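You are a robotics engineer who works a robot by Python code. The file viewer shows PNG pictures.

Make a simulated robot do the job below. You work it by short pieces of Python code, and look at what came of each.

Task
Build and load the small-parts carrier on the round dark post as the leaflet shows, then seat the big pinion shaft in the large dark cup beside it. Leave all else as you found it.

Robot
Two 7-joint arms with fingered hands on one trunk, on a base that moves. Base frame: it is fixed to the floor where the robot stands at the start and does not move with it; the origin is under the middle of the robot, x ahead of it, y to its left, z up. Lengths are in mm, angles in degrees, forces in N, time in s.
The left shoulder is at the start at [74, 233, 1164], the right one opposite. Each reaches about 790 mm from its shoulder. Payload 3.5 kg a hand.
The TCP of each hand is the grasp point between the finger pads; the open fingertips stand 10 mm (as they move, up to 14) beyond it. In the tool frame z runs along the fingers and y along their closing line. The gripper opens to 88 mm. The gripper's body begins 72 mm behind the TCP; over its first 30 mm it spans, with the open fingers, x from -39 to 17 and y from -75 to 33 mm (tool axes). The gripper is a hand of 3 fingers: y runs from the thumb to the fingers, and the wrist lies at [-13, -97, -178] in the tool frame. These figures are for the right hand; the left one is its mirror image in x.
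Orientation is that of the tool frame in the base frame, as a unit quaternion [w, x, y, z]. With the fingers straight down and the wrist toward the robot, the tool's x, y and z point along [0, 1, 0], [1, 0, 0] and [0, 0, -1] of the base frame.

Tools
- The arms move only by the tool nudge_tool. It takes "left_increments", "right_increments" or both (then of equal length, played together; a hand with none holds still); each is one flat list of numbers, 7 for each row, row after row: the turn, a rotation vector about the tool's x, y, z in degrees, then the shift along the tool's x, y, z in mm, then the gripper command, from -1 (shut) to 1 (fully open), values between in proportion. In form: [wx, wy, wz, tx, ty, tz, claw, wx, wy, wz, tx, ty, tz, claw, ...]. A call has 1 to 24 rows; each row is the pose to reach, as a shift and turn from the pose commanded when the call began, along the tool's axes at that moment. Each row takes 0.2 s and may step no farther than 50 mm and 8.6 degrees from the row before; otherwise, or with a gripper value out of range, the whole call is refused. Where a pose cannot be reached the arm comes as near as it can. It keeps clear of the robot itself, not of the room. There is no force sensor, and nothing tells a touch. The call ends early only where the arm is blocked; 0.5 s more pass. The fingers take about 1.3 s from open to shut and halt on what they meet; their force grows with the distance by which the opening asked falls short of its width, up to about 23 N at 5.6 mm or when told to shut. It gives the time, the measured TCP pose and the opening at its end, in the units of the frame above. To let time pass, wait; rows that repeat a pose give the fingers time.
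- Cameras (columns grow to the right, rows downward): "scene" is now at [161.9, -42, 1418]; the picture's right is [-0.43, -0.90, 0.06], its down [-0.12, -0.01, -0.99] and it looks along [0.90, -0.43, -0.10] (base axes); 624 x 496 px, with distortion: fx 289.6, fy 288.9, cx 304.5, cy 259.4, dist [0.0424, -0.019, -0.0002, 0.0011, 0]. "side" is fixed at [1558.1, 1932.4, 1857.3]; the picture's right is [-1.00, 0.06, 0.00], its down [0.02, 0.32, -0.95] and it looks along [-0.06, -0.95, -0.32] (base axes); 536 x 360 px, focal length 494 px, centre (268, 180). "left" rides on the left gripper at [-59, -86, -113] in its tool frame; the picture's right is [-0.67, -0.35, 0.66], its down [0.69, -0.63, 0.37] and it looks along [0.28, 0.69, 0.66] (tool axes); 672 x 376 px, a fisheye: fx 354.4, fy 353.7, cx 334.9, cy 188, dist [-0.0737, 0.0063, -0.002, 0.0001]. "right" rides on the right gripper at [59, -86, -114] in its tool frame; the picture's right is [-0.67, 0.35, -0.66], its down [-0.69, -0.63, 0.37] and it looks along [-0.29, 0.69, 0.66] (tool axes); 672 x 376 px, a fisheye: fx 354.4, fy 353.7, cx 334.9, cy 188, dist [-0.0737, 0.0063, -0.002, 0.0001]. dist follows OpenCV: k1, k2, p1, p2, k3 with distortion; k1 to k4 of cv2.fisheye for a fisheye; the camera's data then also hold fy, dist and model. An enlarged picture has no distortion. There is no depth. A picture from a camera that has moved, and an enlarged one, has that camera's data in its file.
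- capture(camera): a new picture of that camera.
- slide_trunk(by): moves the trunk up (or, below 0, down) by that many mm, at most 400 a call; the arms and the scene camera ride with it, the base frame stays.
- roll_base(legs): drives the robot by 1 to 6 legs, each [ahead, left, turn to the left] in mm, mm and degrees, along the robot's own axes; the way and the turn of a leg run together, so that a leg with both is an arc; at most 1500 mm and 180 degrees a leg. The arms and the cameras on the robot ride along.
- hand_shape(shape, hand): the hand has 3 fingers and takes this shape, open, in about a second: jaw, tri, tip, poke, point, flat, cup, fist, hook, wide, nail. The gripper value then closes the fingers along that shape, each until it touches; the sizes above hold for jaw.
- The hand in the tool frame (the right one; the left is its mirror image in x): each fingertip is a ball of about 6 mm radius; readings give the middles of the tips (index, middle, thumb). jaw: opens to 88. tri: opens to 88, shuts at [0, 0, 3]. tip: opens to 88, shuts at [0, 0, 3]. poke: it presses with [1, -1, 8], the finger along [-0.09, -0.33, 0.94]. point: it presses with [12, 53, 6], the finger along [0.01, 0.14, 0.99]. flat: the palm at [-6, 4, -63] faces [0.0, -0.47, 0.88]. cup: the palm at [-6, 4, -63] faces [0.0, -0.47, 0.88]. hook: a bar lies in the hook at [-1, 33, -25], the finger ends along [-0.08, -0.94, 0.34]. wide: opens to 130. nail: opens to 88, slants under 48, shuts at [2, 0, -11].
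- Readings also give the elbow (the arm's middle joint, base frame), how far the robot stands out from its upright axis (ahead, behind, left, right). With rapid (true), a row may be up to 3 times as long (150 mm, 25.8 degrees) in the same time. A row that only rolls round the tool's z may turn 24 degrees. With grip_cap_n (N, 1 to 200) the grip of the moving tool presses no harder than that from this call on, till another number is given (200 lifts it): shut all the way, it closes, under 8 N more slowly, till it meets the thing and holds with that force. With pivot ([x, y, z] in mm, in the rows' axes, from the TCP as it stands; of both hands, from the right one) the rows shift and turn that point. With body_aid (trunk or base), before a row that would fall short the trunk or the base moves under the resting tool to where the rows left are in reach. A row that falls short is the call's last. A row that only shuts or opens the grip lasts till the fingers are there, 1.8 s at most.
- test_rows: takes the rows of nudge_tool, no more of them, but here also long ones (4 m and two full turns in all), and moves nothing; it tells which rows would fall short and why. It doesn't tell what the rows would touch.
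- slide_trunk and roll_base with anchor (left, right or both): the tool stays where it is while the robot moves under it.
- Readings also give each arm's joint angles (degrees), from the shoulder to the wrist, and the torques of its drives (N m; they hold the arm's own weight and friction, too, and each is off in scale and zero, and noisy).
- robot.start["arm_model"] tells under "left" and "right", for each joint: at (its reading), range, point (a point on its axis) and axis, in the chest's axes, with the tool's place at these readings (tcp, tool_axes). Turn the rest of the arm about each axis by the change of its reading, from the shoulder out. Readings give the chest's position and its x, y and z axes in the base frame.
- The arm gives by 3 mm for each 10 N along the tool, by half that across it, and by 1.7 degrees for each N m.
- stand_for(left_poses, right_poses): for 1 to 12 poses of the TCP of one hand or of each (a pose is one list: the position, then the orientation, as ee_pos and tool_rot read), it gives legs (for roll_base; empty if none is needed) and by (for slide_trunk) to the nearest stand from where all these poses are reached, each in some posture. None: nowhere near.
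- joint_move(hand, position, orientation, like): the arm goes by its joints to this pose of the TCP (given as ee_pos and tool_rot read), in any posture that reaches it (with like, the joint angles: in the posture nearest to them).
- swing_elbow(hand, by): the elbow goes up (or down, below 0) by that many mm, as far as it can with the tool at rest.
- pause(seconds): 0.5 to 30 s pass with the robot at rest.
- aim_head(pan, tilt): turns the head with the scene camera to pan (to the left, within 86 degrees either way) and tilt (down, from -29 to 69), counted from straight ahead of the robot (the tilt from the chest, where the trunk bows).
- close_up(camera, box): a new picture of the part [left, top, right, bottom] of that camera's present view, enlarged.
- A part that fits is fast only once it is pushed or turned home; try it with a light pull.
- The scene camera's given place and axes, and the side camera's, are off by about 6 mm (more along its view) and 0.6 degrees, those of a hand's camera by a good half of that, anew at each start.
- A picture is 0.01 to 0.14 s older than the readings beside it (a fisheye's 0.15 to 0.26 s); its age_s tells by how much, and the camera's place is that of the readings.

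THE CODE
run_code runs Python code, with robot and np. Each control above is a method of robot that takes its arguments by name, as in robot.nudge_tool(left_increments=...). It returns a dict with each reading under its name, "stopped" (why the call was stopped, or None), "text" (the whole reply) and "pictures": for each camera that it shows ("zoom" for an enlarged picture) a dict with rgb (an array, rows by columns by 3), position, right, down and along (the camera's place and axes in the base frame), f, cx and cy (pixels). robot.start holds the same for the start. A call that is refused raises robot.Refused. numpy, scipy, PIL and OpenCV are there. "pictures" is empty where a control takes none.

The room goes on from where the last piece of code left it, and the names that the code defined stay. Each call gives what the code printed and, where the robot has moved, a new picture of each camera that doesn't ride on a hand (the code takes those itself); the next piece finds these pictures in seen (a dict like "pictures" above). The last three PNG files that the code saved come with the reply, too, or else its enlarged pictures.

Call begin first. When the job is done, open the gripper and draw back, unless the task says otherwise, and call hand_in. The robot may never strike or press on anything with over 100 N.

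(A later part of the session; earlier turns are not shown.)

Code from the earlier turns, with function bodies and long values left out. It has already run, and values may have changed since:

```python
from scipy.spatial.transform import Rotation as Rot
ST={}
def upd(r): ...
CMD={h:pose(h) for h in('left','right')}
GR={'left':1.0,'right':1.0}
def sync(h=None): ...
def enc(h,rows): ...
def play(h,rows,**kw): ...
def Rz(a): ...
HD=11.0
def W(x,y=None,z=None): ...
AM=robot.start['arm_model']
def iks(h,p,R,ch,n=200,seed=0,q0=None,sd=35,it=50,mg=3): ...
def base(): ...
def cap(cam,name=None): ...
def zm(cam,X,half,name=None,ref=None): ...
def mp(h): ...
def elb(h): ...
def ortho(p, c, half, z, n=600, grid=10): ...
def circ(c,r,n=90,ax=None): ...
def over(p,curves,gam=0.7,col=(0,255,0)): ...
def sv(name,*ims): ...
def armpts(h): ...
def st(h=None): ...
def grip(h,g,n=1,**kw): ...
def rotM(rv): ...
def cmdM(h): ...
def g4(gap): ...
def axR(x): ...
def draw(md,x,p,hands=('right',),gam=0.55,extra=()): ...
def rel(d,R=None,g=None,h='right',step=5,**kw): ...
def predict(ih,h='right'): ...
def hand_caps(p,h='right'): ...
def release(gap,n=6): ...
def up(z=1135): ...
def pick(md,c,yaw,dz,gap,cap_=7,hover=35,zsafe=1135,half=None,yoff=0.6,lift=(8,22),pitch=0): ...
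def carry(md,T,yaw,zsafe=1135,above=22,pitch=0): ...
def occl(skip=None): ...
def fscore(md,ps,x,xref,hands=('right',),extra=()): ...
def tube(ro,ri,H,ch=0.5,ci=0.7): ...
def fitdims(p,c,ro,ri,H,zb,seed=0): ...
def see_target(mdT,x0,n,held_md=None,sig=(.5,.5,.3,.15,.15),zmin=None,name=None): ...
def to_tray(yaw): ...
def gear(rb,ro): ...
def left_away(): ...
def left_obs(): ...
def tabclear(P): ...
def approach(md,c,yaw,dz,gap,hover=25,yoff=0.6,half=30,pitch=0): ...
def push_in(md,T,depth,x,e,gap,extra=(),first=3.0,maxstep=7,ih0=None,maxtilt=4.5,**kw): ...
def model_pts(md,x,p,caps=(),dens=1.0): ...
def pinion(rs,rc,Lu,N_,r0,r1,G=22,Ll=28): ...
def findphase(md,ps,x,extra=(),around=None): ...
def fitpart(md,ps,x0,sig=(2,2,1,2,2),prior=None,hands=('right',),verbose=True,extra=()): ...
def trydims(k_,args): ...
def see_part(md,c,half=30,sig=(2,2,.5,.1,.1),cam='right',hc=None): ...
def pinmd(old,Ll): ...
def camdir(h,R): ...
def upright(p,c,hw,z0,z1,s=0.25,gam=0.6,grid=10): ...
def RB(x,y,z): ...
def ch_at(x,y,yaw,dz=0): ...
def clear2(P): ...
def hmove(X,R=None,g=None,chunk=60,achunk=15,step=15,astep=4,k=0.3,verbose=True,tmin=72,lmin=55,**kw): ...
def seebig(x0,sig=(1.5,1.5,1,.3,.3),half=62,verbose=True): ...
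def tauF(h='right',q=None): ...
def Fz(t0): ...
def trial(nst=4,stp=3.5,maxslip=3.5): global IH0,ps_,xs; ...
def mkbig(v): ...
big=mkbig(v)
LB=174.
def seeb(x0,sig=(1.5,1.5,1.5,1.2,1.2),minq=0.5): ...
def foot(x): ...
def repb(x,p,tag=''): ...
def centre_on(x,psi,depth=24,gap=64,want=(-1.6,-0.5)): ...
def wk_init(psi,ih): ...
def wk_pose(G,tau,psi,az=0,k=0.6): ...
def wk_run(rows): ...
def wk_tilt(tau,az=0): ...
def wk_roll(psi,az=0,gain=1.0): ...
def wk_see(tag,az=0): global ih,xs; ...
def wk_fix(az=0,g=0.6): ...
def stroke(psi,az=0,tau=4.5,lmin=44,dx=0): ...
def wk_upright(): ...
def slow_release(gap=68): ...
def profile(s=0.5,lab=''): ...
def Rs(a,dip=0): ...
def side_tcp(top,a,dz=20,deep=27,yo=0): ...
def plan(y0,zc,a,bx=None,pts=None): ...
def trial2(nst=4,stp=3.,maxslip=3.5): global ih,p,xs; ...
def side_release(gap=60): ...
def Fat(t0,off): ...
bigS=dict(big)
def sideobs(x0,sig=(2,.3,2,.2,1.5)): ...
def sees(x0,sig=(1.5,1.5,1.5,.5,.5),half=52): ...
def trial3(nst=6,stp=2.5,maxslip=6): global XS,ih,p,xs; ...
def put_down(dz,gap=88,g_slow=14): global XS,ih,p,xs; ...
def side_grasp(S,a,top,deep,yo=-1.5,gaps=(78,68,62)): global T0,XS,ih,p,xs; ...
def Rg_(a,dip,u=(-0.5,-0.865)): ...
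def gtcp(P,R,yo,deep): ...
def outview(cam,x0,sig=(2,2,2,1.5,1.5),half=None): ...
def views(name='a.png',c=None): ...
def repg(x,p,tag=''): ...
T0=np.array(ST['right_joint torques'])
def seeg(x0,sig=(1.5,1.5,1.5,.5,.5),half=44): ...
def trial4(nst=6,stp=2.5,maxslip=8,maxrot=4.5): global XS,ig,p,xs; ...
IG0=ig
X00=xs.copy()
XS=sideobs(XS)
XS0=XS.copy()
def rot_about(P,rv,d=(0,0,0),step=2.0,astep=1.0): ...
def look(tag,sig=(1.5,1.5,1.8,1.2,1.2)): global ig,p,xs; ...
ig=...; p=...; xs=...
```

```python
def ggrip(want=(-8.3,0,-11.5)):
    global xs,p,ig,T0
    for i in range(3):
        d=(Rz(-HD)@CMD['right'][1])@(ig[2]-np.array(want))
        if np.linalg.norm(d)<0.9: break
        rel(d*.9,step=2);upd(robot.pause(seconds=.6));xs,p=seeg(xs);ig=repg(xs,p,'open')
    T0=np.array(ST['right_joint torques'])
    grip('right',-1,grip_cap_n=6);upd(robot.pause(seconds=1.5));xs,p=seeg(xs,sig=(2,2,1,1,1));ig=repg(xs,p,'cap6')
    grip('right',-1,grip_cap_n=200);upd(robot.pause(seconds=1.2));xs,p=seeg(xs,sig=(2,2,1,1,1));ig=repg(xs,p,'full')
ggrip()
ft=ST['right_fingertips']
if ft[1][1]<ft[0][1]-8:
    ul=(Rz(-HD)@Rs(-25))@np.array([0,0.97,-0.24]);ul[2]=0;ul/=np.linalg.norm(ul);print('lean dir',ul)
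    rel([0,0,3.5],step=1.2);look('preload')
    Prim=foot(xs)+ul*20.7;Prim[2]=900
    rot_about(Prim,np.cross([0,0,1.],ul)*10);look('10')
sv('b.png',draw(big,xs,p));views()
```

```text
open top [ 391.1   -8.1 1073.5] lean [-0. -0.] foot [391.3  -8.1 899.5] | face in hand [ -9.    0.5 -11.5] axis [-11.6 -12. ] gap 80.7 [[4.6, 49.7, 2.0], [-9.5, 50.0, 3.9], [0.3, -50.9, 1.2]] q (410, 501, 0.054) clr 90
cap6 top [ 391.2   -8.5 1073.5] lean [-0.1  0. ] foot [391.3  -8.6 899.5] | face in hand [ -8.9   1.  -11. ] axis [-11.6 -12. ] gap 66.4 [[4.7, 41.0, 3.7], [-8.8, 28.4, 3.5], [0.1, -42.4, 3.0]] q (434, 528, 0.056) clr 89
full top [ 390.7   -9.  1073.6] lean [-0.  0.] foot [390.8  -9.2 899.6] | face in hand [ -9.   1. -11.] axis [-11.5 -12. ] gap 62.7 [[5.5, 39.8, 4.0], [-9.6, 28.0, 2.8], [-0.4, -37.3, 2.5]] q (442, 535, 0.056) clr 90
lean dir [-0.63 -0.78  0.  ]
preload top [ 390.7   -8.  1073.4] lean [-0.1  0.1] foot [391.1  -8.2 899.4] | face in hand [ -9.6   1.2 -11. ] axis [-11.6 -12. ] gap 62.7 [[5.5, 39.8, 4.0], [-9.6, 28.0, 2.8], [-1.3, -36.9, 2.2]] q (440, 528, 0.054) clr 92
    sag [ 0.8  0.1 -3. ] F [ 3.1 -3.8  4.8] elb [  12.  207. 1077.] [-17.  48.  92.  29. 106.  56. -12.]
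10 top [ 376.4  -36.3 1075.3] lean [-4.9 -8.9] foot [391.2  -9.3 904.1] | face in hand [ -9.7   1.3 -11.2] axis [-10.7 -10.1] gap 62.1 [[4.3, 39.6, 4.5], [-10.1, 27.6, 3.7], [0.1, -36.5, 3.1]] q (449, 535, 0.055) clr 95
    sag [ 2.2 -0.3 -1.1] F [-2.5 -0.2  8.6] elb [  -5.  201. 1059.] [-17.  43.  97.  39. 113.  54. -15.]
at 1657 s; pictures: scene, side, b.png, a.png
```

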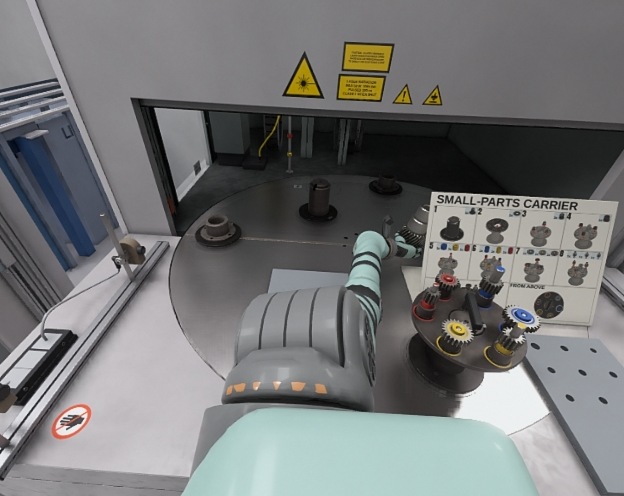

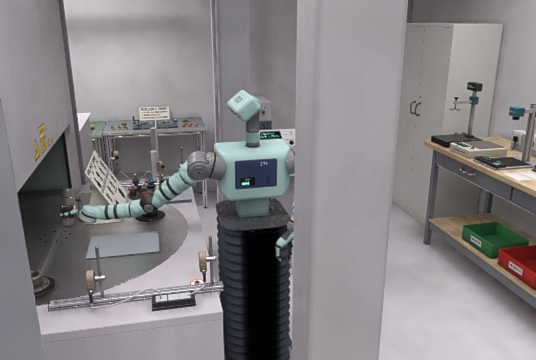

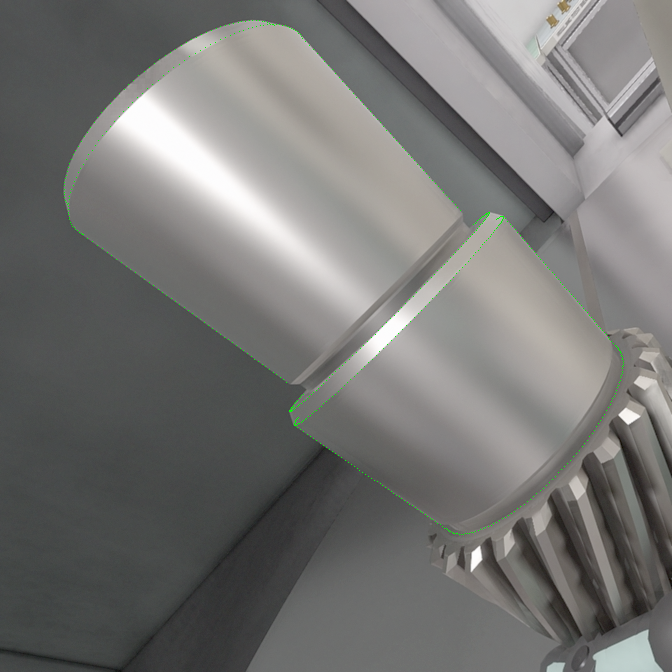

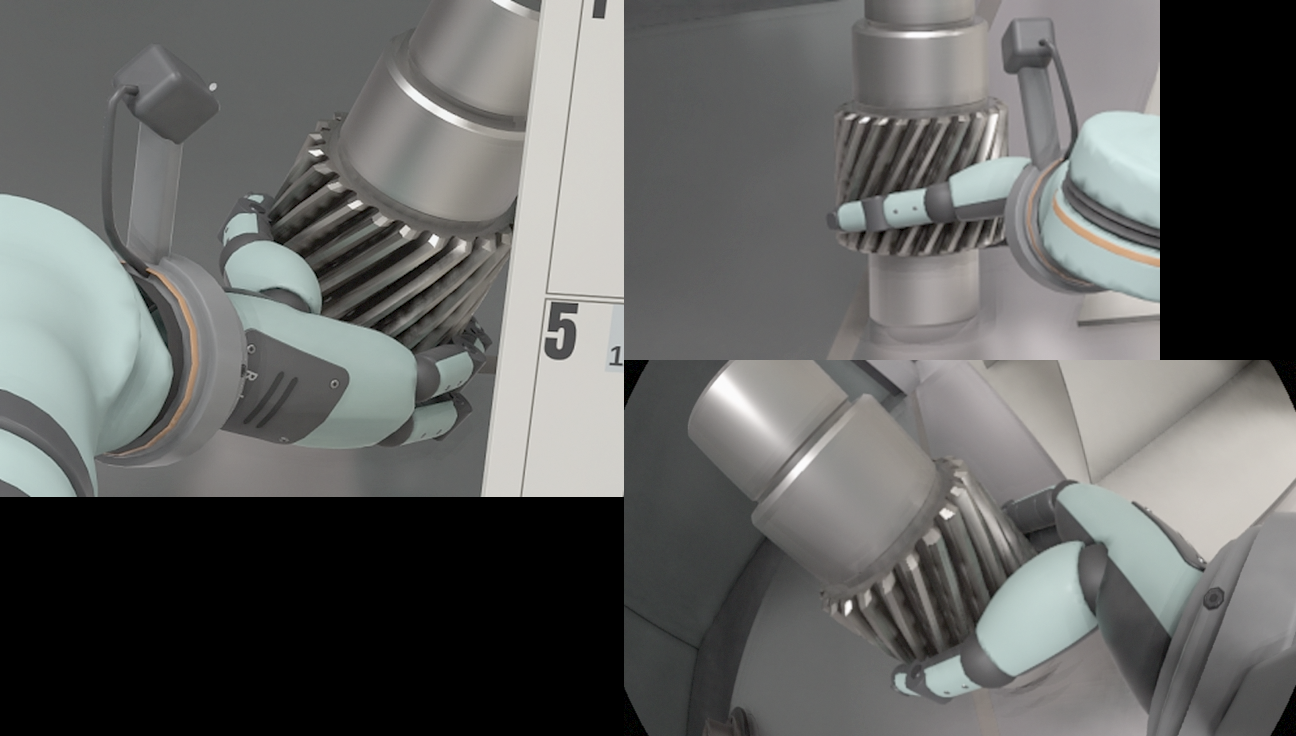

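```python
rot_about(Prim,np.cross([0,0,1.],ul)*9,[0,0,2.0]);look('19')
IG0=ig;X00=xs.copy()
for i in range(5):
    rel([0,0,2.5],step=1.2);look('lift%d'%i)
    if np.degrees(np.arccos(ig[1]@IG0[1]))>5 or IG0[2][0]-ig[2][0]>5 or foot(xs)[2]-foot(X00)[2]>4: break
sv('b.png',draw(big,xs,p));views()
```

```text
19 top [ 356.4  -59.3 1070.8] lean [-11.  -16.4] foot [389.9  -9.5 907.5] | face in hand [-10.    1.8 -11.2] axis [-10.5 -10.5] gap 62.1 [[4.3, 39.6, 4.5], [-10.1, 27.6, 3.7], [-0.1, -36.1, 2.6]] q (441, 534, 0.055) clr 86
    sag [ 1.  -1.8 -2.2] F [ 8.7 -0.7  6.3] elb [ -13.  198. 1046.] [-17.  40. 101.  46. 121.  51. -16.]
lift0 top [ 360.3  -57.9 1072.5] lean [ -9.8 -15.9] foot [390.   -9.6 908. ] | face in hand [-11.3   2.1 -11.6] axis [-11.6  -9.5] gap 62.2 [[4.3, 39.6, 4.5], [-10.6, 27.7, 4.4], [-2.5, -35.9, 3.3]] q (459, 537, 0.054) clr 86
    sag [ 2.2 -0.9 -3.4] F [ 8.9 -2.8 12. ] elb [ -13.  198. 1046.] [-17.  40. 101.  46. 122.  51. -17.]
lift1 top [ 361.1  -62.9 1070.8] lean [ -9.5 -17.7] foot [389.8  -9.3 907.8] | face in hand [-11.8   3.2 -11.8] axis [-10.4  -8.5] gap 61.5 [[3.4, 42.4, 3.0], [-11.5, 29.3, 2.8], [-2.1, -33.6, 2.9]] q (431, 536, 0.059) clr 85
    sag [ 3.9 -0.1 -2.8] F [10.5 -4.9 17.5] elb [ -17.  195. 1048.] [-17.  39. 102.  48. 122.  51. -17.]
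lift2 top [ 361.   -62.7 1071.5] lean [ -9.2 -17.3] foot [388.9 -10.3 907.9] | face in hand [-12.7   3.7 -11.8] axis [-11.   -8.3] gap 61.2 [[3.4, 42.4, 3.0], [-12.2, 29.9, 3.0], [-3.3, -32.3, 2.7]] q (443, 538, 0.062) clr 86
    sag [ 4.1 -1.8 -6.2] F [10.3 -4.8 24.5] elb [ -17.  196. 1044.] [-17.  39. 102.  48. 122.  52. -18.]
lift3 top [ 363.5  -62.4 1072.2] lean [ -8.2 -16.5] foot [388.4 -12.1 907.5] | face in hand [-13.6   4.8 -12. ] axis [-12.   -7.6] gap 61.5 [[2.9, 42.5, 3.0], [-12.2, 29.9, 3.0], [-5.4, -31.8, 2.6]] q (450, 538, 0.053) clr 85
    sag [ 2.7 -2.3 -7. ] F [11.8 -3.9 29.6] elb [ -19.  198. 1042.] [-17.  39. 102.  49. 123.  52. -19.]
lift4 top [ 362.9  -63.4 1074.8] lean [ -8.4 -16.6] foot [388.5 -13.1 910.2] | face in hand [-13.7   4.9 -11.9] axis [-11.9  -7.9] gap 61.5 [[2.9, 42.5, 3.0], [-12.4, 30.8, 3.1], [-5.4, -31.8, 2.6]] q (442, 538, 0.054) clr 85
    sag [ 4.2 -3.1 -6.1] F [12.5 -4.1 29.1] elb [ -19.  198. 1042.] [-17.  39. 102.  50. 123.  52. -20.]
at 1667 s; pictures: scene, side, b.png, a.png
```

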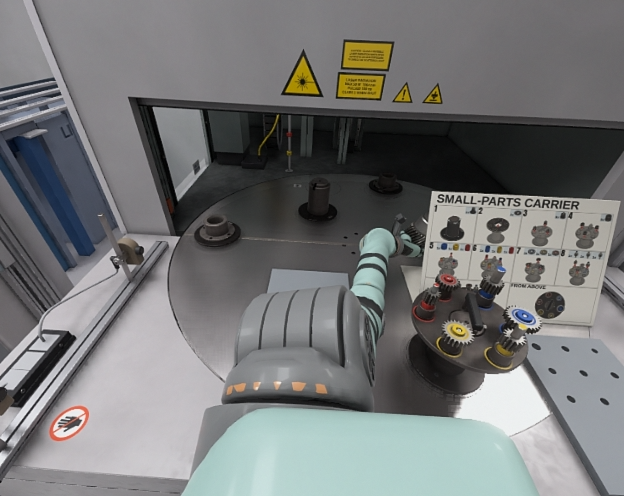

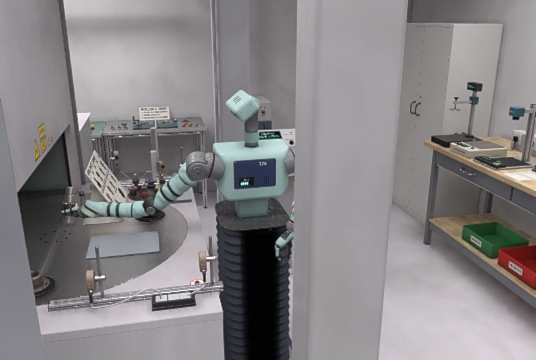

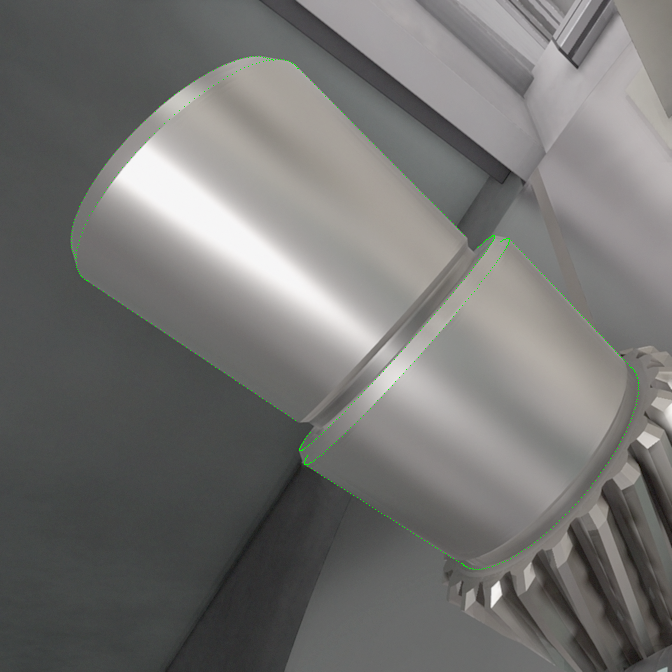

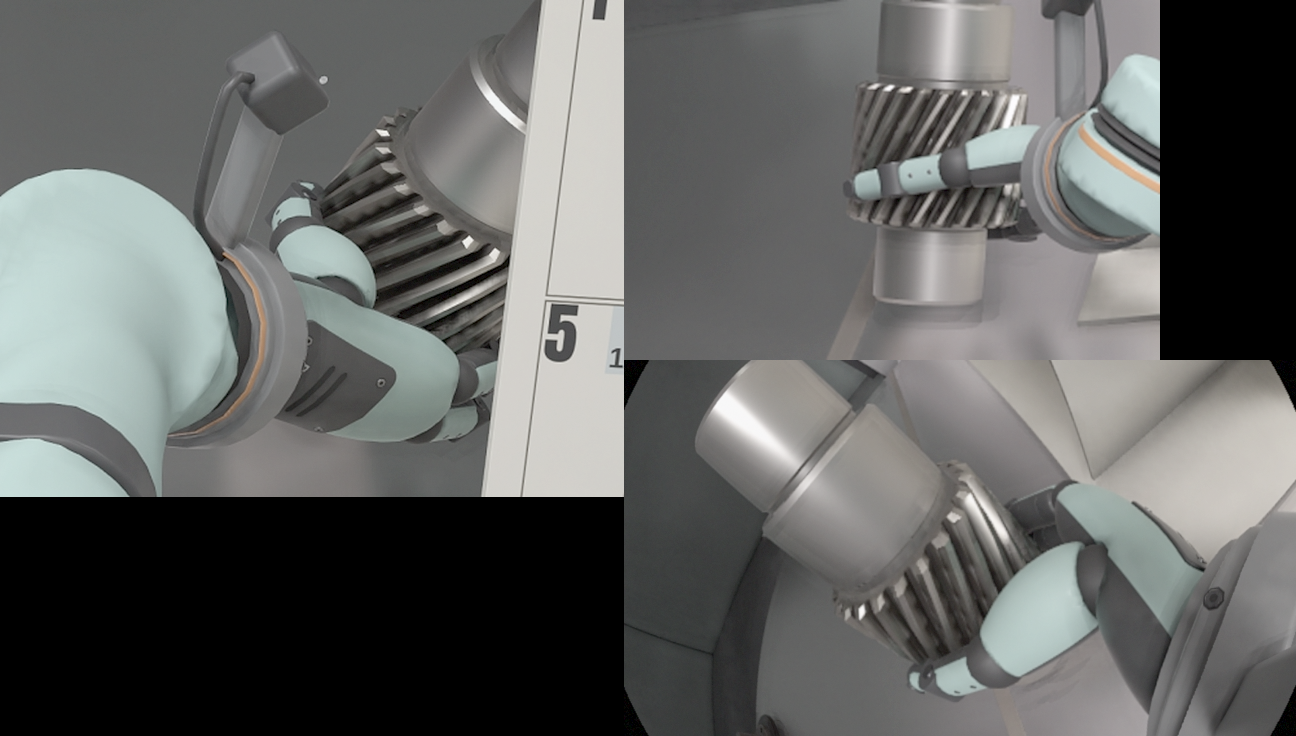

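```python
rel([0,0,3],step=1.2);look('up')
for i in range(3):
    upd(robot.pause(seconds=4.5));look('wait%d'%i)
```

```text
up top [ 361.5  -61.4 1076.6] lean [ -8.7 -16.6] foot [387.9 -11.1 912.2] | face in hand [-13.8   5.  -11.8] axis [-11.8  -8.2] gap 61.5 [[2.9, 42.5, 3.0], [-12.4, 30.8, 3.1], [-5.4, -31.8, 2.6]] q (446, 538, 0.055) clr 85
    sag [ 2.9 -1.6 -5.4] F [11.  -2.8 30.3] elb [ -18.  198. 1046.] [-17.  38. 102.  51. 123.  53. -20.]
wait0 top [ 360.9  -61.4 1076.4] lean [ -9.  -16.5] foot [388.2 -11.2 912.1] | face in hand [-13.8   5.1 -11.8] axis [-11.7  -8.5] gap 61.5 [[2.9, 42.5, 3.0], [-12.4, 30.8, 3.1], [-5.4, -31.8, 2.6]] q (443, 538, 0.057) clr 85
    sag [ 2.8 -1.5 -5.4] F [10.7 -2.7 30.1] elb [ -18.  198. 1046.] [-17.  38. 102.  51. 123.  53. -20.]
wait1 top [ 360.8  -61.4 1076.4] lean [ -9.  -16.6] foot [388.3 -11.2 912.1] | face in hand [-13.8   5.  -11.8] axis [-11.7  -8.5] gap 61.5 [[2.9, 42.5, 3.0], [-12.4, 30.8, 3.1], [-5.4, -31.8, 2.6]] q (446, 538, 0.054) clr 85
    sag [ 2.8 -1.5 -5.4] F [11.5 -3.3 30. ] elb [ -18.  198. 1046.] [-17.  38. 102.  51. 123.  53. -20.]
wait2 top [ 360.8  -61.4 1076.4] lean [ -9.1 -16.5] foot [388.3 -11.2 912.1] | face in hand [-13.8   5.1 -11.7] axis [-11.7  -8.5] gap 61.5 [[2.9, 42.5, 3.0], [-12.4, 30.8, 3.1], [-5.4, -31.8, 2.6]] q (444, 538, 0.055) clr 85
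    sag [ 2.8 -1.5 -5.4] F [11.3 -3.1 29.8] elb [ -18.  198. 1046.] [-17.  38. 102.  51. 123.  53. -20.]
at 1684 s; pictures: scene, side, 4069_zoom.png, 4073_zoom.png, 4077_zoom.png
```

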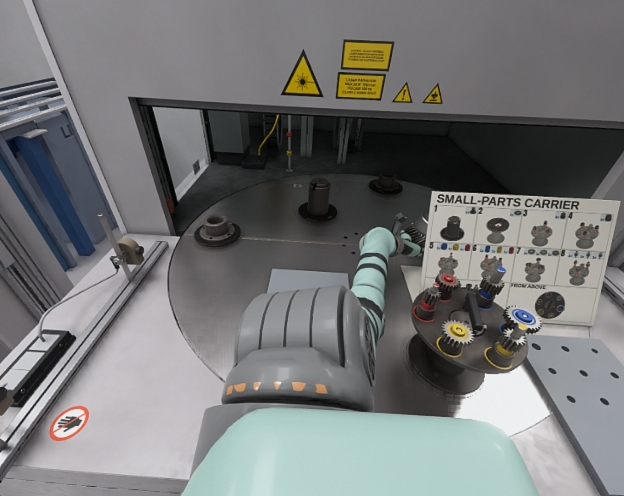

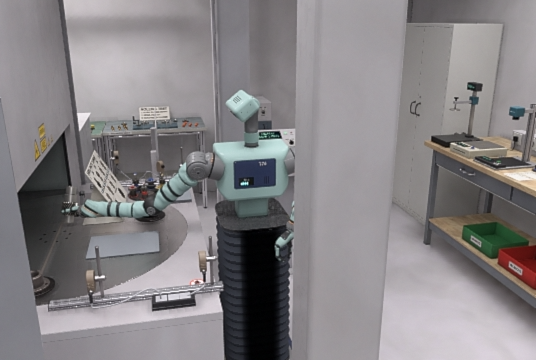

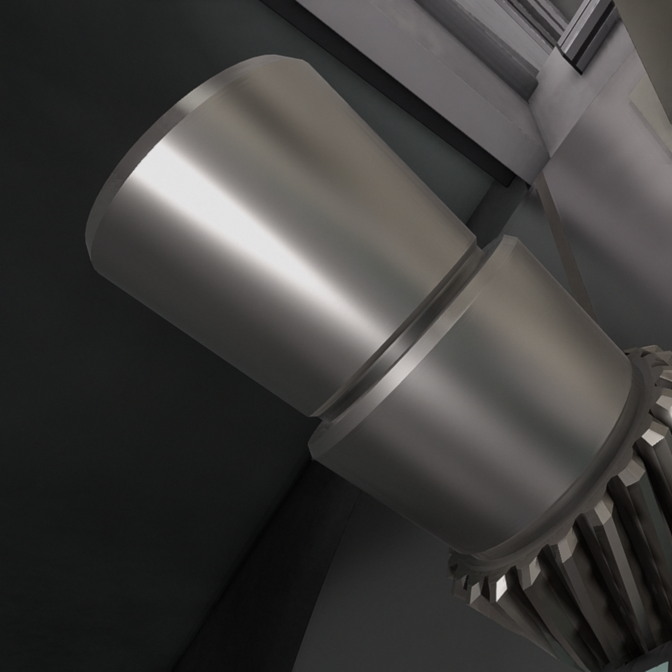

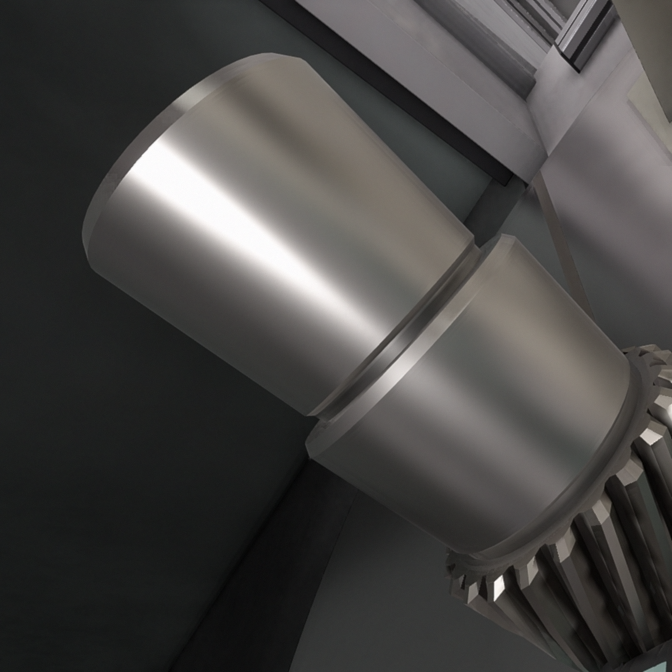

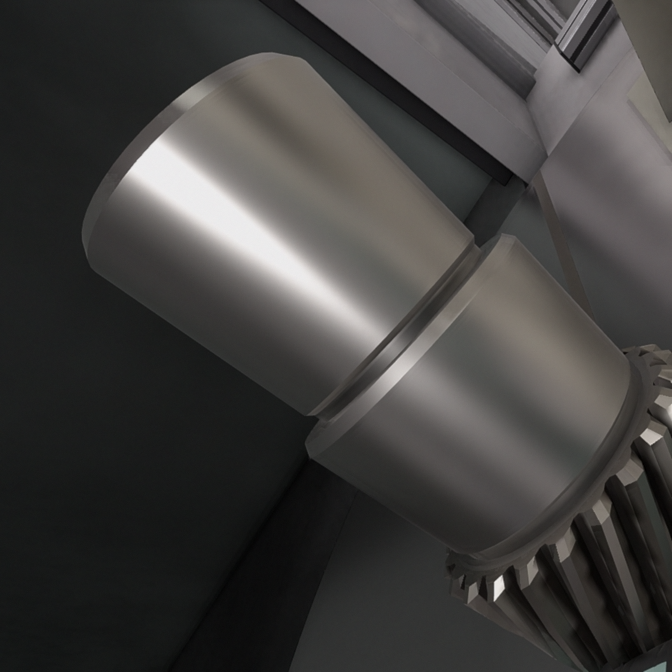

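```python
look('now');st();print(base(),ST['chest position'],ST['trunk travel left (down, up)'],ST['stands out'])
a=cap('scene');b=cap('side');r=cap('right');l=cap('left')
g=lambda p:(255*(p.rgb/255.)**.6).astype(np.uint8)
sv('a.png',g(a),g(b));sv('b.png',g(r),g(l))
```

```text
now top [ 360.8  -61.4 1076.4] lean [ -9.1 -16.5] foot [388.3 -11.2 912.1] | face in hand [-13.8   5.  -11.7] axis [-11.7  -8.5] gap 61.5 [[2.9, 42.5, 3.0], [-12.4, 30.8, 3.1], [-5.4, -31.8, 2.6]] q (450, 538, 0.056) clr 85
    sag [ 2.8 -1.5 -5.5] F [11.4 -3.1 29.9] elb [ -18.  198. 1046.] [-17.  38. 102.  51. 123.  53. -20.]
left [-493.8  701.3  965.4] err [ 3.  -2.6  1.3] rerr [0.  0.2 0.1] gap 12.9 elb [-833.  592. 1168.] q [ 65.  44. -66. 106.  95. -74.  17.] 
right [394.3 -29.1 964.6] err [ 2.8 -1.5 -5.5] rerr [ 0.6 -0.6  0. ] gap 61.5 elb [ -18.  198. 1046.] q [-17.  38. 102.  51. 123.  53. -20.] pil 677
[-462.73  284.93   88.5 ] [1509.1, -214.4, 1244.4] [-320.0, 135.0] [462.0, 336.0, 431.0, 889.0]
at 1684 s; pictures: scene, side, a.png, b.png
```

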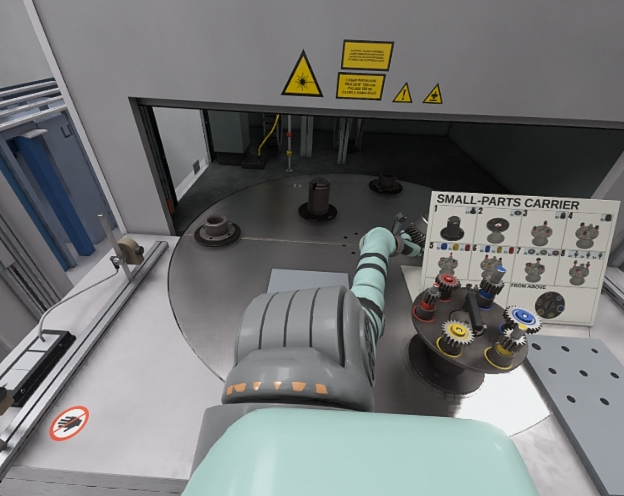

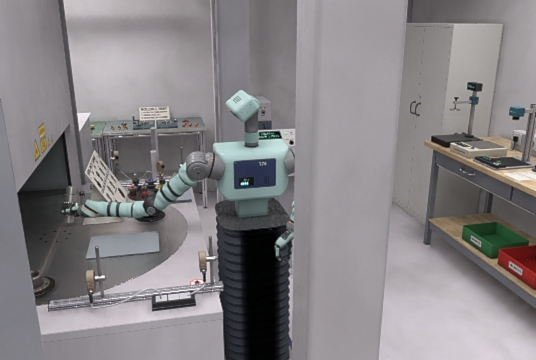

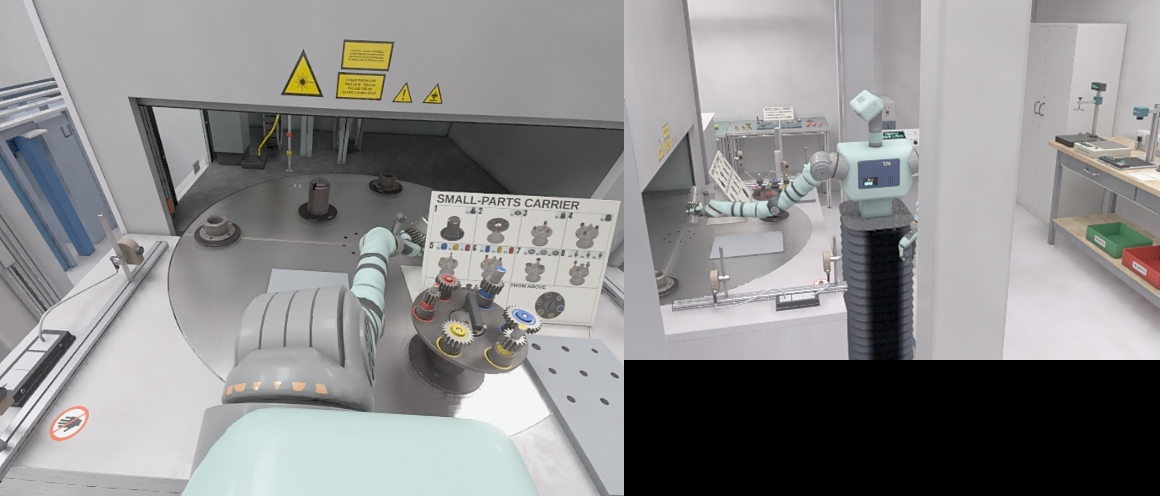

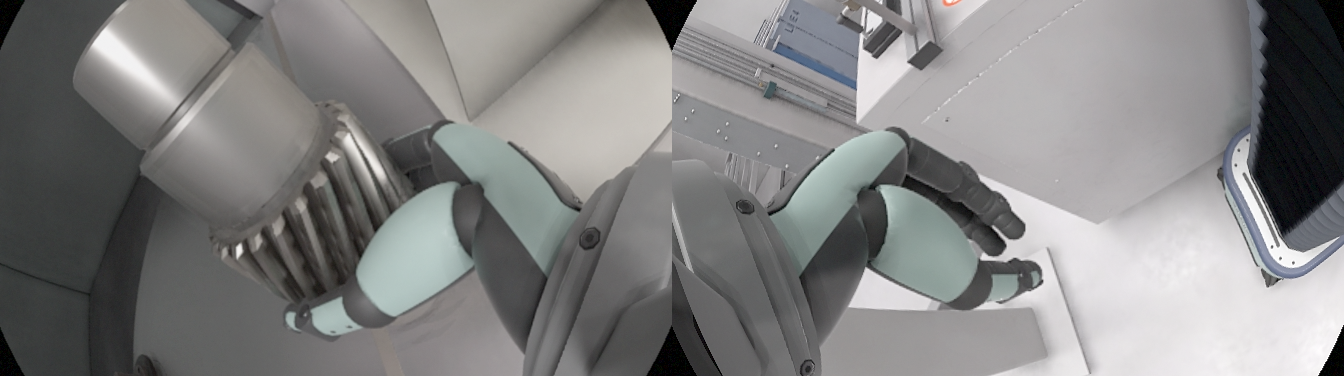

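```python
p1=zm('scene',[430,130,900],190);p2=zm('scene',[430,430,900],230);p3=zm('scene',[440,593,940],90)
line=np.array([[388+52*t,-11+604*t,900] for t in np.linspace(0,1,120)])
sv('a.png',over(p1,[line]),over(p2,[line]))
sv('b.png',over(p3,[circ([440,593,965],37),circ([440,593,965],26.5)]),ortho(cap('scene'),[500,300],450,900,n=600,grid=100))
```

```text
at 1684 s; pictures: a.png, b.png
```

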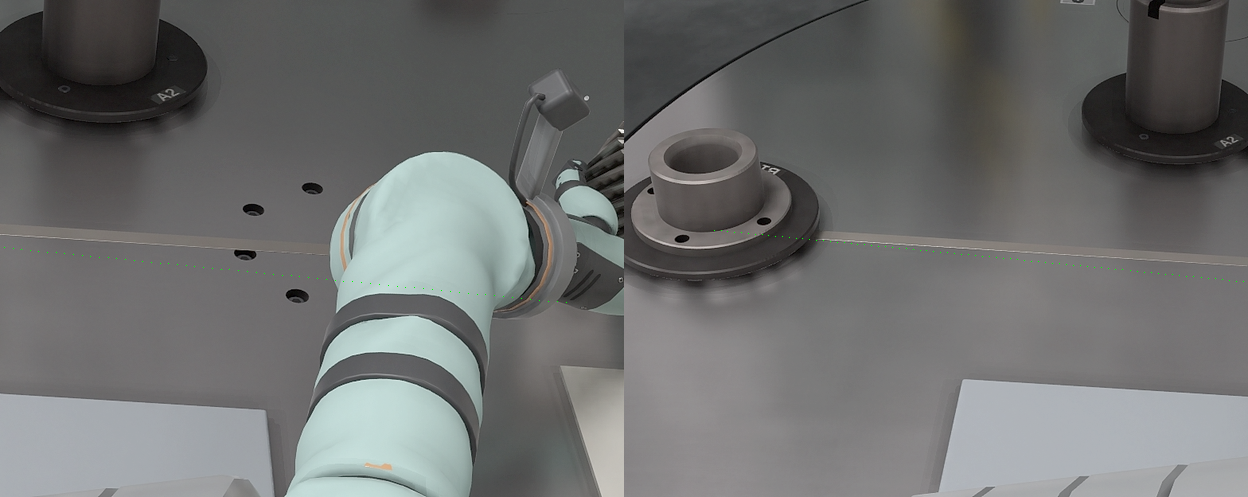

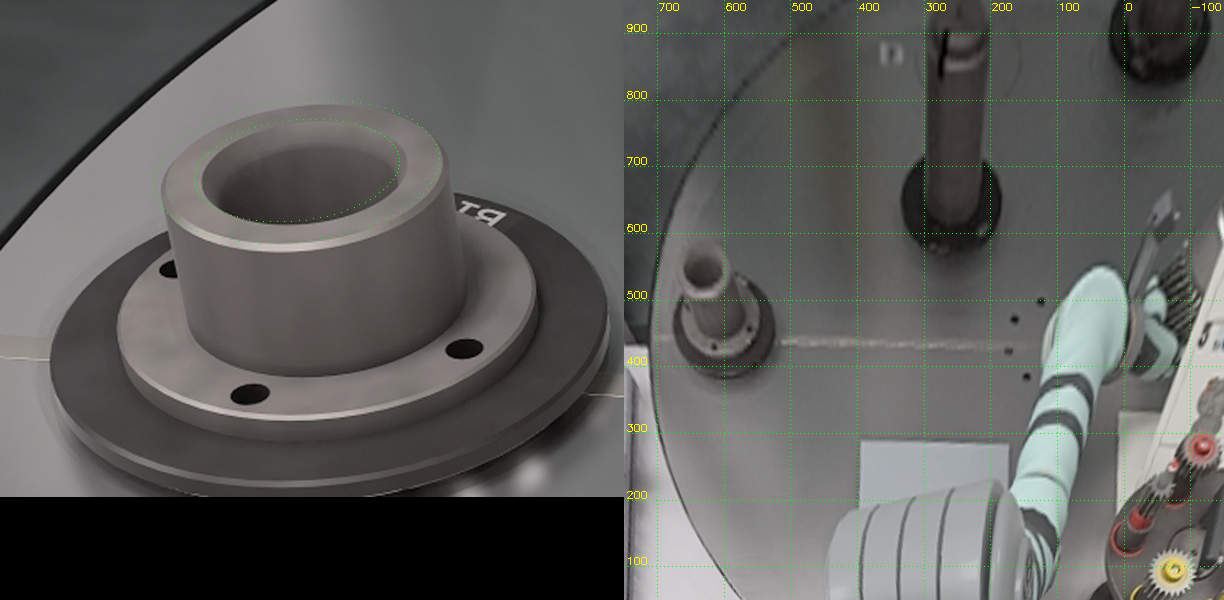

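```python
t,Rm=mp('right');print(Rm.round(3))
axh=ig[1];footh=ig[0]-axh*LB;print('foot in hand',footh.round(1))
def pose_for(foot_,da,lean_scale=1.0):
    # hand pose with the foot centre at foot_, turned by da about the vertical, lean scaled
    a_=Rm@axh;v=np.cross(a_,[0,0,1.]);ang=np.arcsin(np.linalg.norm(v));v/=np.linalg.norm(v)
    R=Rz(da)@Rot.from_rotvec(v*ang*(1-lean_scale)).as_matrix()@Rm
    return np.array(foot_,float)-R@footh,Rz(HD)@R
q0=ST['right_joint angles']
def pl(y0,f,da,ls,dz=0):
    X,R=pose_for(f,da,ls);ch=ch_at(-463+0.027*(y0-285),y0,88.45,dz)
    Q,P=iks('right',W(X),R,ch,n=200,q0=q0,sd=15)
    if not len(Q): return None
    i=np.argmin(abs(Q[:,2]-95));return Q[i].round(0).astype(int).tolist(),P[i,3].round(0).tolist(),int(clear2(P[i])[0]),len(Q)
for f,da in [([400,100,917],5),([410,200,917],15),([420,250,917],25)]: print(f,da,pl(285,f,da,1))
for y0 in (540,600,660):
  for da in (10,25,40):
    print(y0,da)
    for f,ls in [([440,593,980],1),([440,593,945],0)]: print('    ',pl(y0,f,da,ls))
print(AM['right']['range'])
```

```text
[[-0.09 -0.34  0.93]
 [-0.52 -0.79 -0.34]
 [ 0.85 -0.51 -0.1 ]]
foot in hand [-51.8  13.   -5.9]
[400, 100, 917] 5 ([-6, 35, 95, 63, 117, 61, -26], [-22.0, 249.0, 1013.0], 97, 199)
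[410, 200, 917] 15 ([6, 32, 95, 68, 115, 55, -34], [-30.0, 310.0, 1002.0], 90, 199)
[420, 250, 917] 25 ([10, 32, 95, 70, 123, 48, -42], [-33.0, 329.0, 1002.0], 89, 199)
540 10
     ([32, 42, 95, 58, 79, 62, -26], [7.0, 684.0, 1070.0], 159, 200)
     ([30, 48, 94, 34, 54, 68, -15], [29.0, 669.0, 1089.0], 130, 200)
540 25
     ([27, 37, 96, 70, 107, 51, -48], [-10.0, 669.0, 1042.0], 139, 200)
     ([27, 37, 95, 58, 79, 46, -31], [-12.0, 668.0, 1040.0], 119, 200)
540 40
     ([20, 35, 96, 76, 137, 49, -71], [-16.0, 634.0, 1022.0], 121, 199)
     ([21, 31, 95, 69, 114, 33, -57], [-30.0, 644.0, 1013.0], 100, 200)
600 10
     ([23, 41, 96, 64, 92, 62, -33], [9.0, 706.0, 1049.0], 144, 200)
     ([23, 44, 95, 46, 67, 62, -22], [20.0, 704.0, 1060.0], 130, 200)
600 25
     ([16, 36, 95, 74, 120, 55, -52], [-6.0, 675.0, 1023.0], 122, 200)
     ([19, 35, 95, 63, 93, 45, -39], [-12.0, 690.0, 1022.0], 106, 200)
600 40
     ([8, 35, 95, 78, 148, 52, -72], [-12.0, 636.0, 1010.0], 110, 199)
     ([13, 31, 95, 72, 129, 34, -64], [-29.0, 659.0, 1001.0], 91, 199)
660 10
     ([13, 41, 95, 67, 105, 64, -38], [12.0, 715.0, 1035.0], 133, 199)
     ([15, 42, 95, 52, 80, 59, -28], [17.0, 727.0, 1043.0], 119, 200)
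660 25
     ([5, 36, 95, 75, 130, 57, -54], [-4.0, 681.0, 1015.0], 115, 199)
     ([10, 35, 95, 66, 106, 45, -44], [-11.0, 703.0, 1011.0], 98, 200)
660 40
     ([-3, 34, 95, 77, 158, 53, -70], [-13.0, 635.0, 1011.0], 110, 171)
     ([3, 31, 95, 72, 140, 35, -66], [-27.0, 668.0, 997.0], 88, 199)
[[-66.0, 170.0], [-23.0, 147.0], [-147.0, 147.0], [2.0, 144.0], [-164.0, 164.0], [-164.0, 164.0], [-172.0, 172.0]]
at 1684 s; pictures: none, as the robot has not moved
```

```python
def carry(d,da=0,step=3.0,astep=0.8):
    # smooth (eased) move of the commanded pose: shift d of the foot, turn da about the vertical through the foot
    P=foot(xs);c0,R0=cmdM('right'),CMD['right'][1];d=np.array(d,float)
    n=max(3,int(np.ceil(max(np.linalg.norm(d)/step,abs(da)/astep))));rows=[]
    chunks=int(np.ceil(n/24));n=int(np.ceil(n/chunks))
    for c in range(chunks):
        for i in range(1,n+1):
            u=i/n;f=(c+0.5*u+0.5*(0.5-0.5*np.cos(np.pi*u)))/chunks
            rows.append((W(P+Rz(da*f)@(c0-P)+d*f),Rz(da*f)@R0,GR['right']))
    t=robot.test_rows(right_increments=enc('right',rows[::max(1,len(rows)//12)][-23:]+rows[-1:]))['text']
    if 'every row' not in t: raise RuntimeError(t)
    for c in range(chunks):
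        r=play('right',rows[c*n:(c+1)*n])
        if r['stopped']: raise RuntimeError(r['stopped'])
        cl=clear2(armpts('right'))
        if cl[0]<72: raise RuntimeError('clear %s'%(cl,))
carry([2,10,5],0,step=2);look('a')
carry([10,100,0],5,step=5);look('b')
sv('a.png',draw(big,xs,p),g(zm('scene',np.r_[xs[:2],990],170)))
```

```text
a top [ 362.7  -49.1 1089.6] lean [ -8.4 -15.8] foot [388.1  -1.1 924.4] | face in hand [-14.    5.2 -11.7] axis [-11.7  -8.6] gap 61.5 [[3.2, 44.5, 3.4], [-12.4, 30.8, 3.1], [-6.8, -32.2, 2.6]] q (456, 538, 0.053) clr 92
    sag [ 1.1 -0.8  0.6] F [10.9 -3.1 30.7] elb [ -22.  201. 1040.] [-16.  38. 101.  55. 123.  57. -25.]
b top [ 376.4   49.6 1089.3] lean [ -7.  -16.6] foot [397.8 100.  924.2] | face in hand [-14.3   5.4 -11.5] axis [-11.9  -8.8] gap 61.5 [[3.2, 44.5, 3.4], [-11.3, 31.0, 4.3], [-6.8, -32.2, 2.6]] q (461, 541, 0.055) clr 100
    sag [ 0.9 -0.2  0.2] F [ 7.6  1.6 32.6] elb [ -30.  248. 1018.] [ -7.  35.  94.  65. 118.  64. -29.]
at 1693 s; pictures: scene, side, a.png
```

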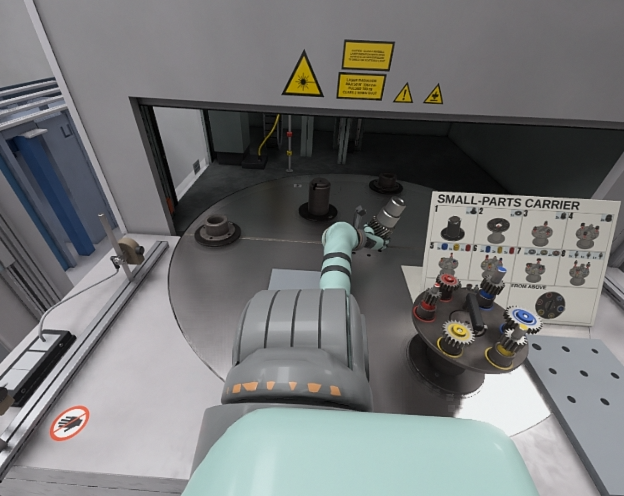

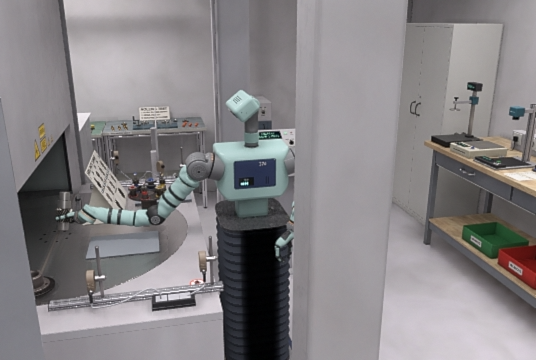

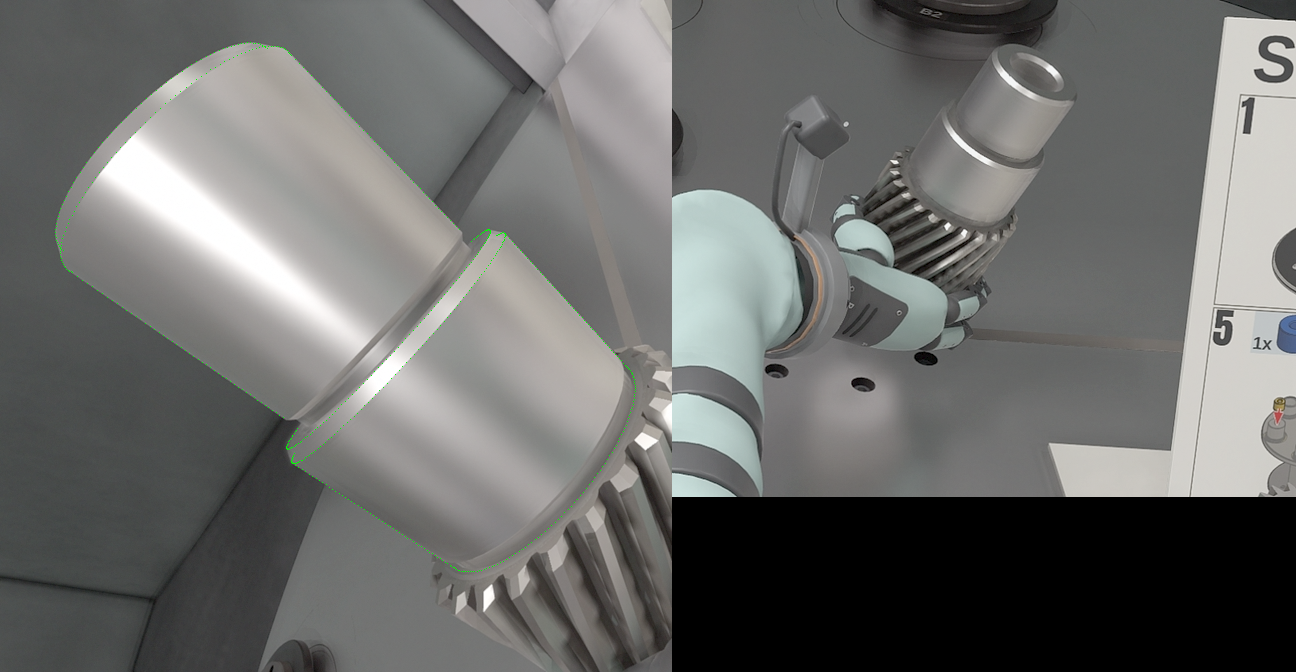

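```python
carry([10,100,-7],12,step=5);look('c');print(base(),ST['chest position'])
sv('a.png',g(cap('right')),g(zm('scene',np.r_[xs[:2],990],170)))
```

```text
c top [ 396.6  146.9 1081.5] lean [ -3.9 -17.6] foot [408.4 200.2 916.3] | face in hand [-14.7   5.4 -11.4] axis [-11.9  -9.1] gap 61.5 [[3.7, 44.1, 3.6], [-13.4, 31.2, 4.0], [-6.2, -31.2, 3.2]] q (458, 538, 0.052) clr 91
    sag [ 0.8  1.7 -0.5] F [ 3.9  4.3 34. ] elb [ -38.  282. 1002.] [ -1.  32.  87.  70. 121.  61. -33.]
[-462.73  284.93   88.5 ] [1508.7, -211.5, 1245.1]
at 1698 s; pictures: scene, side, a.png
```

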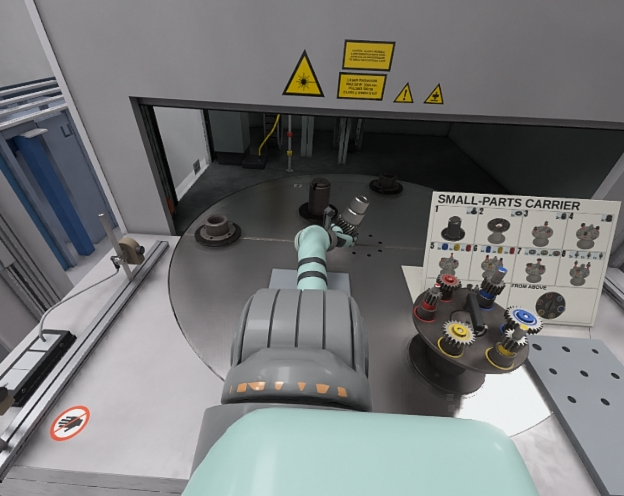

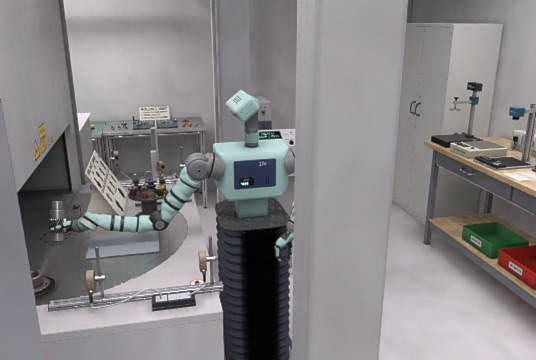

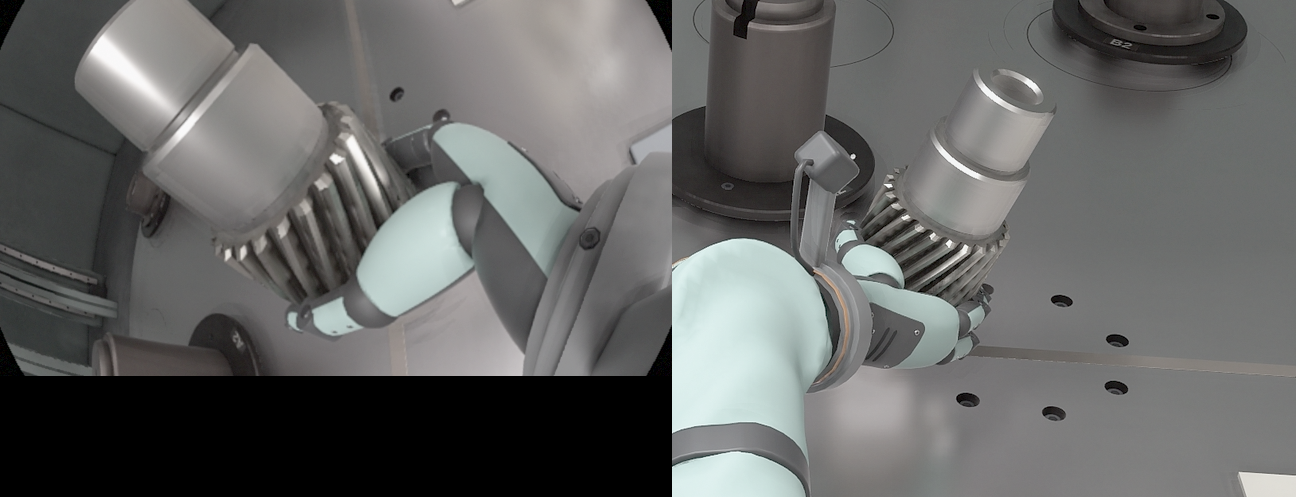

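```python
def roll(d):
    r=upd(robot.roll_base(legs=[[float(d),0.,float(88.45-base()[2])]]));sync()
    print('base',base().round(1),r['stopped'],'t',r['t'])
    if r['stopped']: raise RuntimeError(r['stopped'])
print(ST['t']);roll(60);look('d');print(ST['chest position']);st('left')
```

```text
1698.2
base [-458.7  343.5   88.3] None t 1699.8
d top [ 398.5  209.8 1082.9] lean [ -3.9 -16.5] foot [410.2 260.  916.7] | face in hand [-15.    6.2 -11.3] axis [-12.8  -9.2] gap 62.6 [[3.7, 44.1, 3.6], [-12.4, 32.2, 3.5], [-7.2, -30.7, 2.4]] q (441, 537, 0.052) clr 90
    sag [ 0.5 -3.7 -0.5] F [ 3.   3.9 34.4] elb [ -38.  340. 1002.] [ -1.  32.  87.  70. 121.  61. -33.]
[1498.0, -150.8, 1243.9]
left [-491.3  763.5  963.8] err [-1.4 -3.9  0.4] rerr [ 0.3 -0.2  0.1] gap 12.9 elb [-828.  652. 1170.] q [ 65.  44. -66. 106.  95. -74.  17.]
at 1700 s; pictures: scene, side, 4119_zoom.png
```

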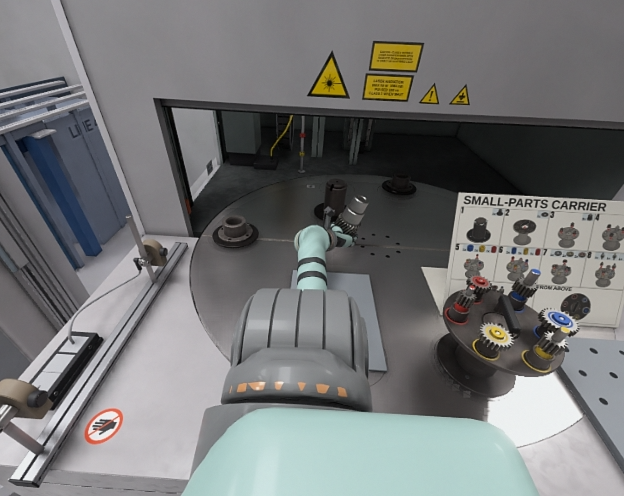

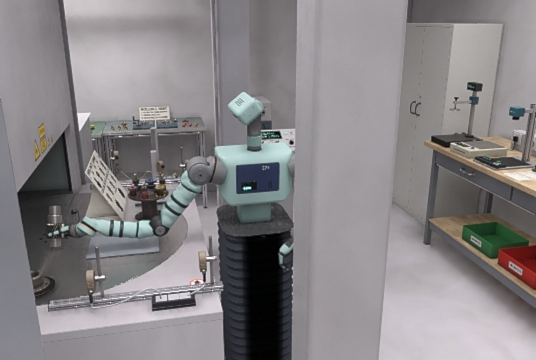

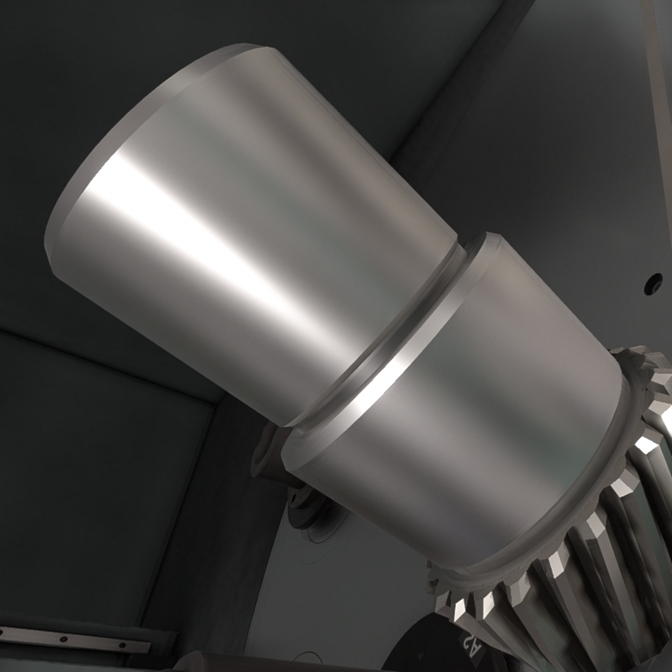

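```python
t,Rm=mp('right');axh=ig[1];footh=ig[0]-axh*LB;q0=ST['right_joint angles']
print('azimuth',np.degrees(np.arctan2(Rm[1,2],Rm[0,2])))
def pl(f,da,ls,dz=0,dy=0):
    b=base();X,R=pose_for(f,da,ls);ch=ch_at(b[0],b[1]+dy,b[2],dz)
    Q,P=iks('right',W(X),R,ch,n=200,q0=q0,sd=15)
    if not len(Q): return None
    i=np.argmin(abs(Q[:,2]-87));return Q[i].round(0).astype(int).tolist(),P[i,3].round(0).tolist(),int(clear2(P[i])[0]),len(Q)
for da in (0,10,20,30,40):
    print(da)
    for f,ls in [([430,460,917],1),([440,593,980],1),([440,593,945],0)]: print('    ',pl(f,da,ls))
```

```text
azimuth -3.7095548655734856
0
     ([29, 40, 87, 47, 81, 61, -14], [-5.0, 486.0, 1056.0], 127, 200)
     None
     None
10
     ([25, 35, 87, 58, 97, 51, -27], [-22.0, 474.0, 1033.0], 112, 200)
     ([46, 47, 87, 32, 65, 58, -12], [8.0, 542.0, 1127.0], 190, 200)
     None
20
     ([21, 33, 87, 64, 117, 45, -42], [-31.0, 455.0, 1017.0], 101, 200)
     ([42, 41, 85, 48, 87, 48, -29], [-11.0, 539.0, 1092.0], 175, 200)
     ([42, 49, 84, 20, 52, 54, -7], [17.0, 525.0, 1120.0], 135, 200)
30
     ([16, 32, 87, 68, 139, 41, -58], [-33.0, 431.0, 1007.0], 94, 200)
     ([40, 38, 89, 56, 109, 40, -50], [-20.0, 535.0, 1078.0], 165, 200)
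     ([38, 39, 86, 43, 74, 36, -24], [-16.0, 528.0, 1075.0], 135, 200)
40
     ([12, 32, 87, 68, 161, 39, -77], [-30.0, 407.0, 1004.0], 92, 195)
     ([35, 38, 87, 60, 134, 40, -71], [-17.0, 513.0, 1062.0], 154, 200)
     ([34, 35, 86, 52, 104, 26, -48], [-27.0, 516.0, 1054.0], 130, 200)
at 1700 s; pictures: none, as the robot has not moved
```

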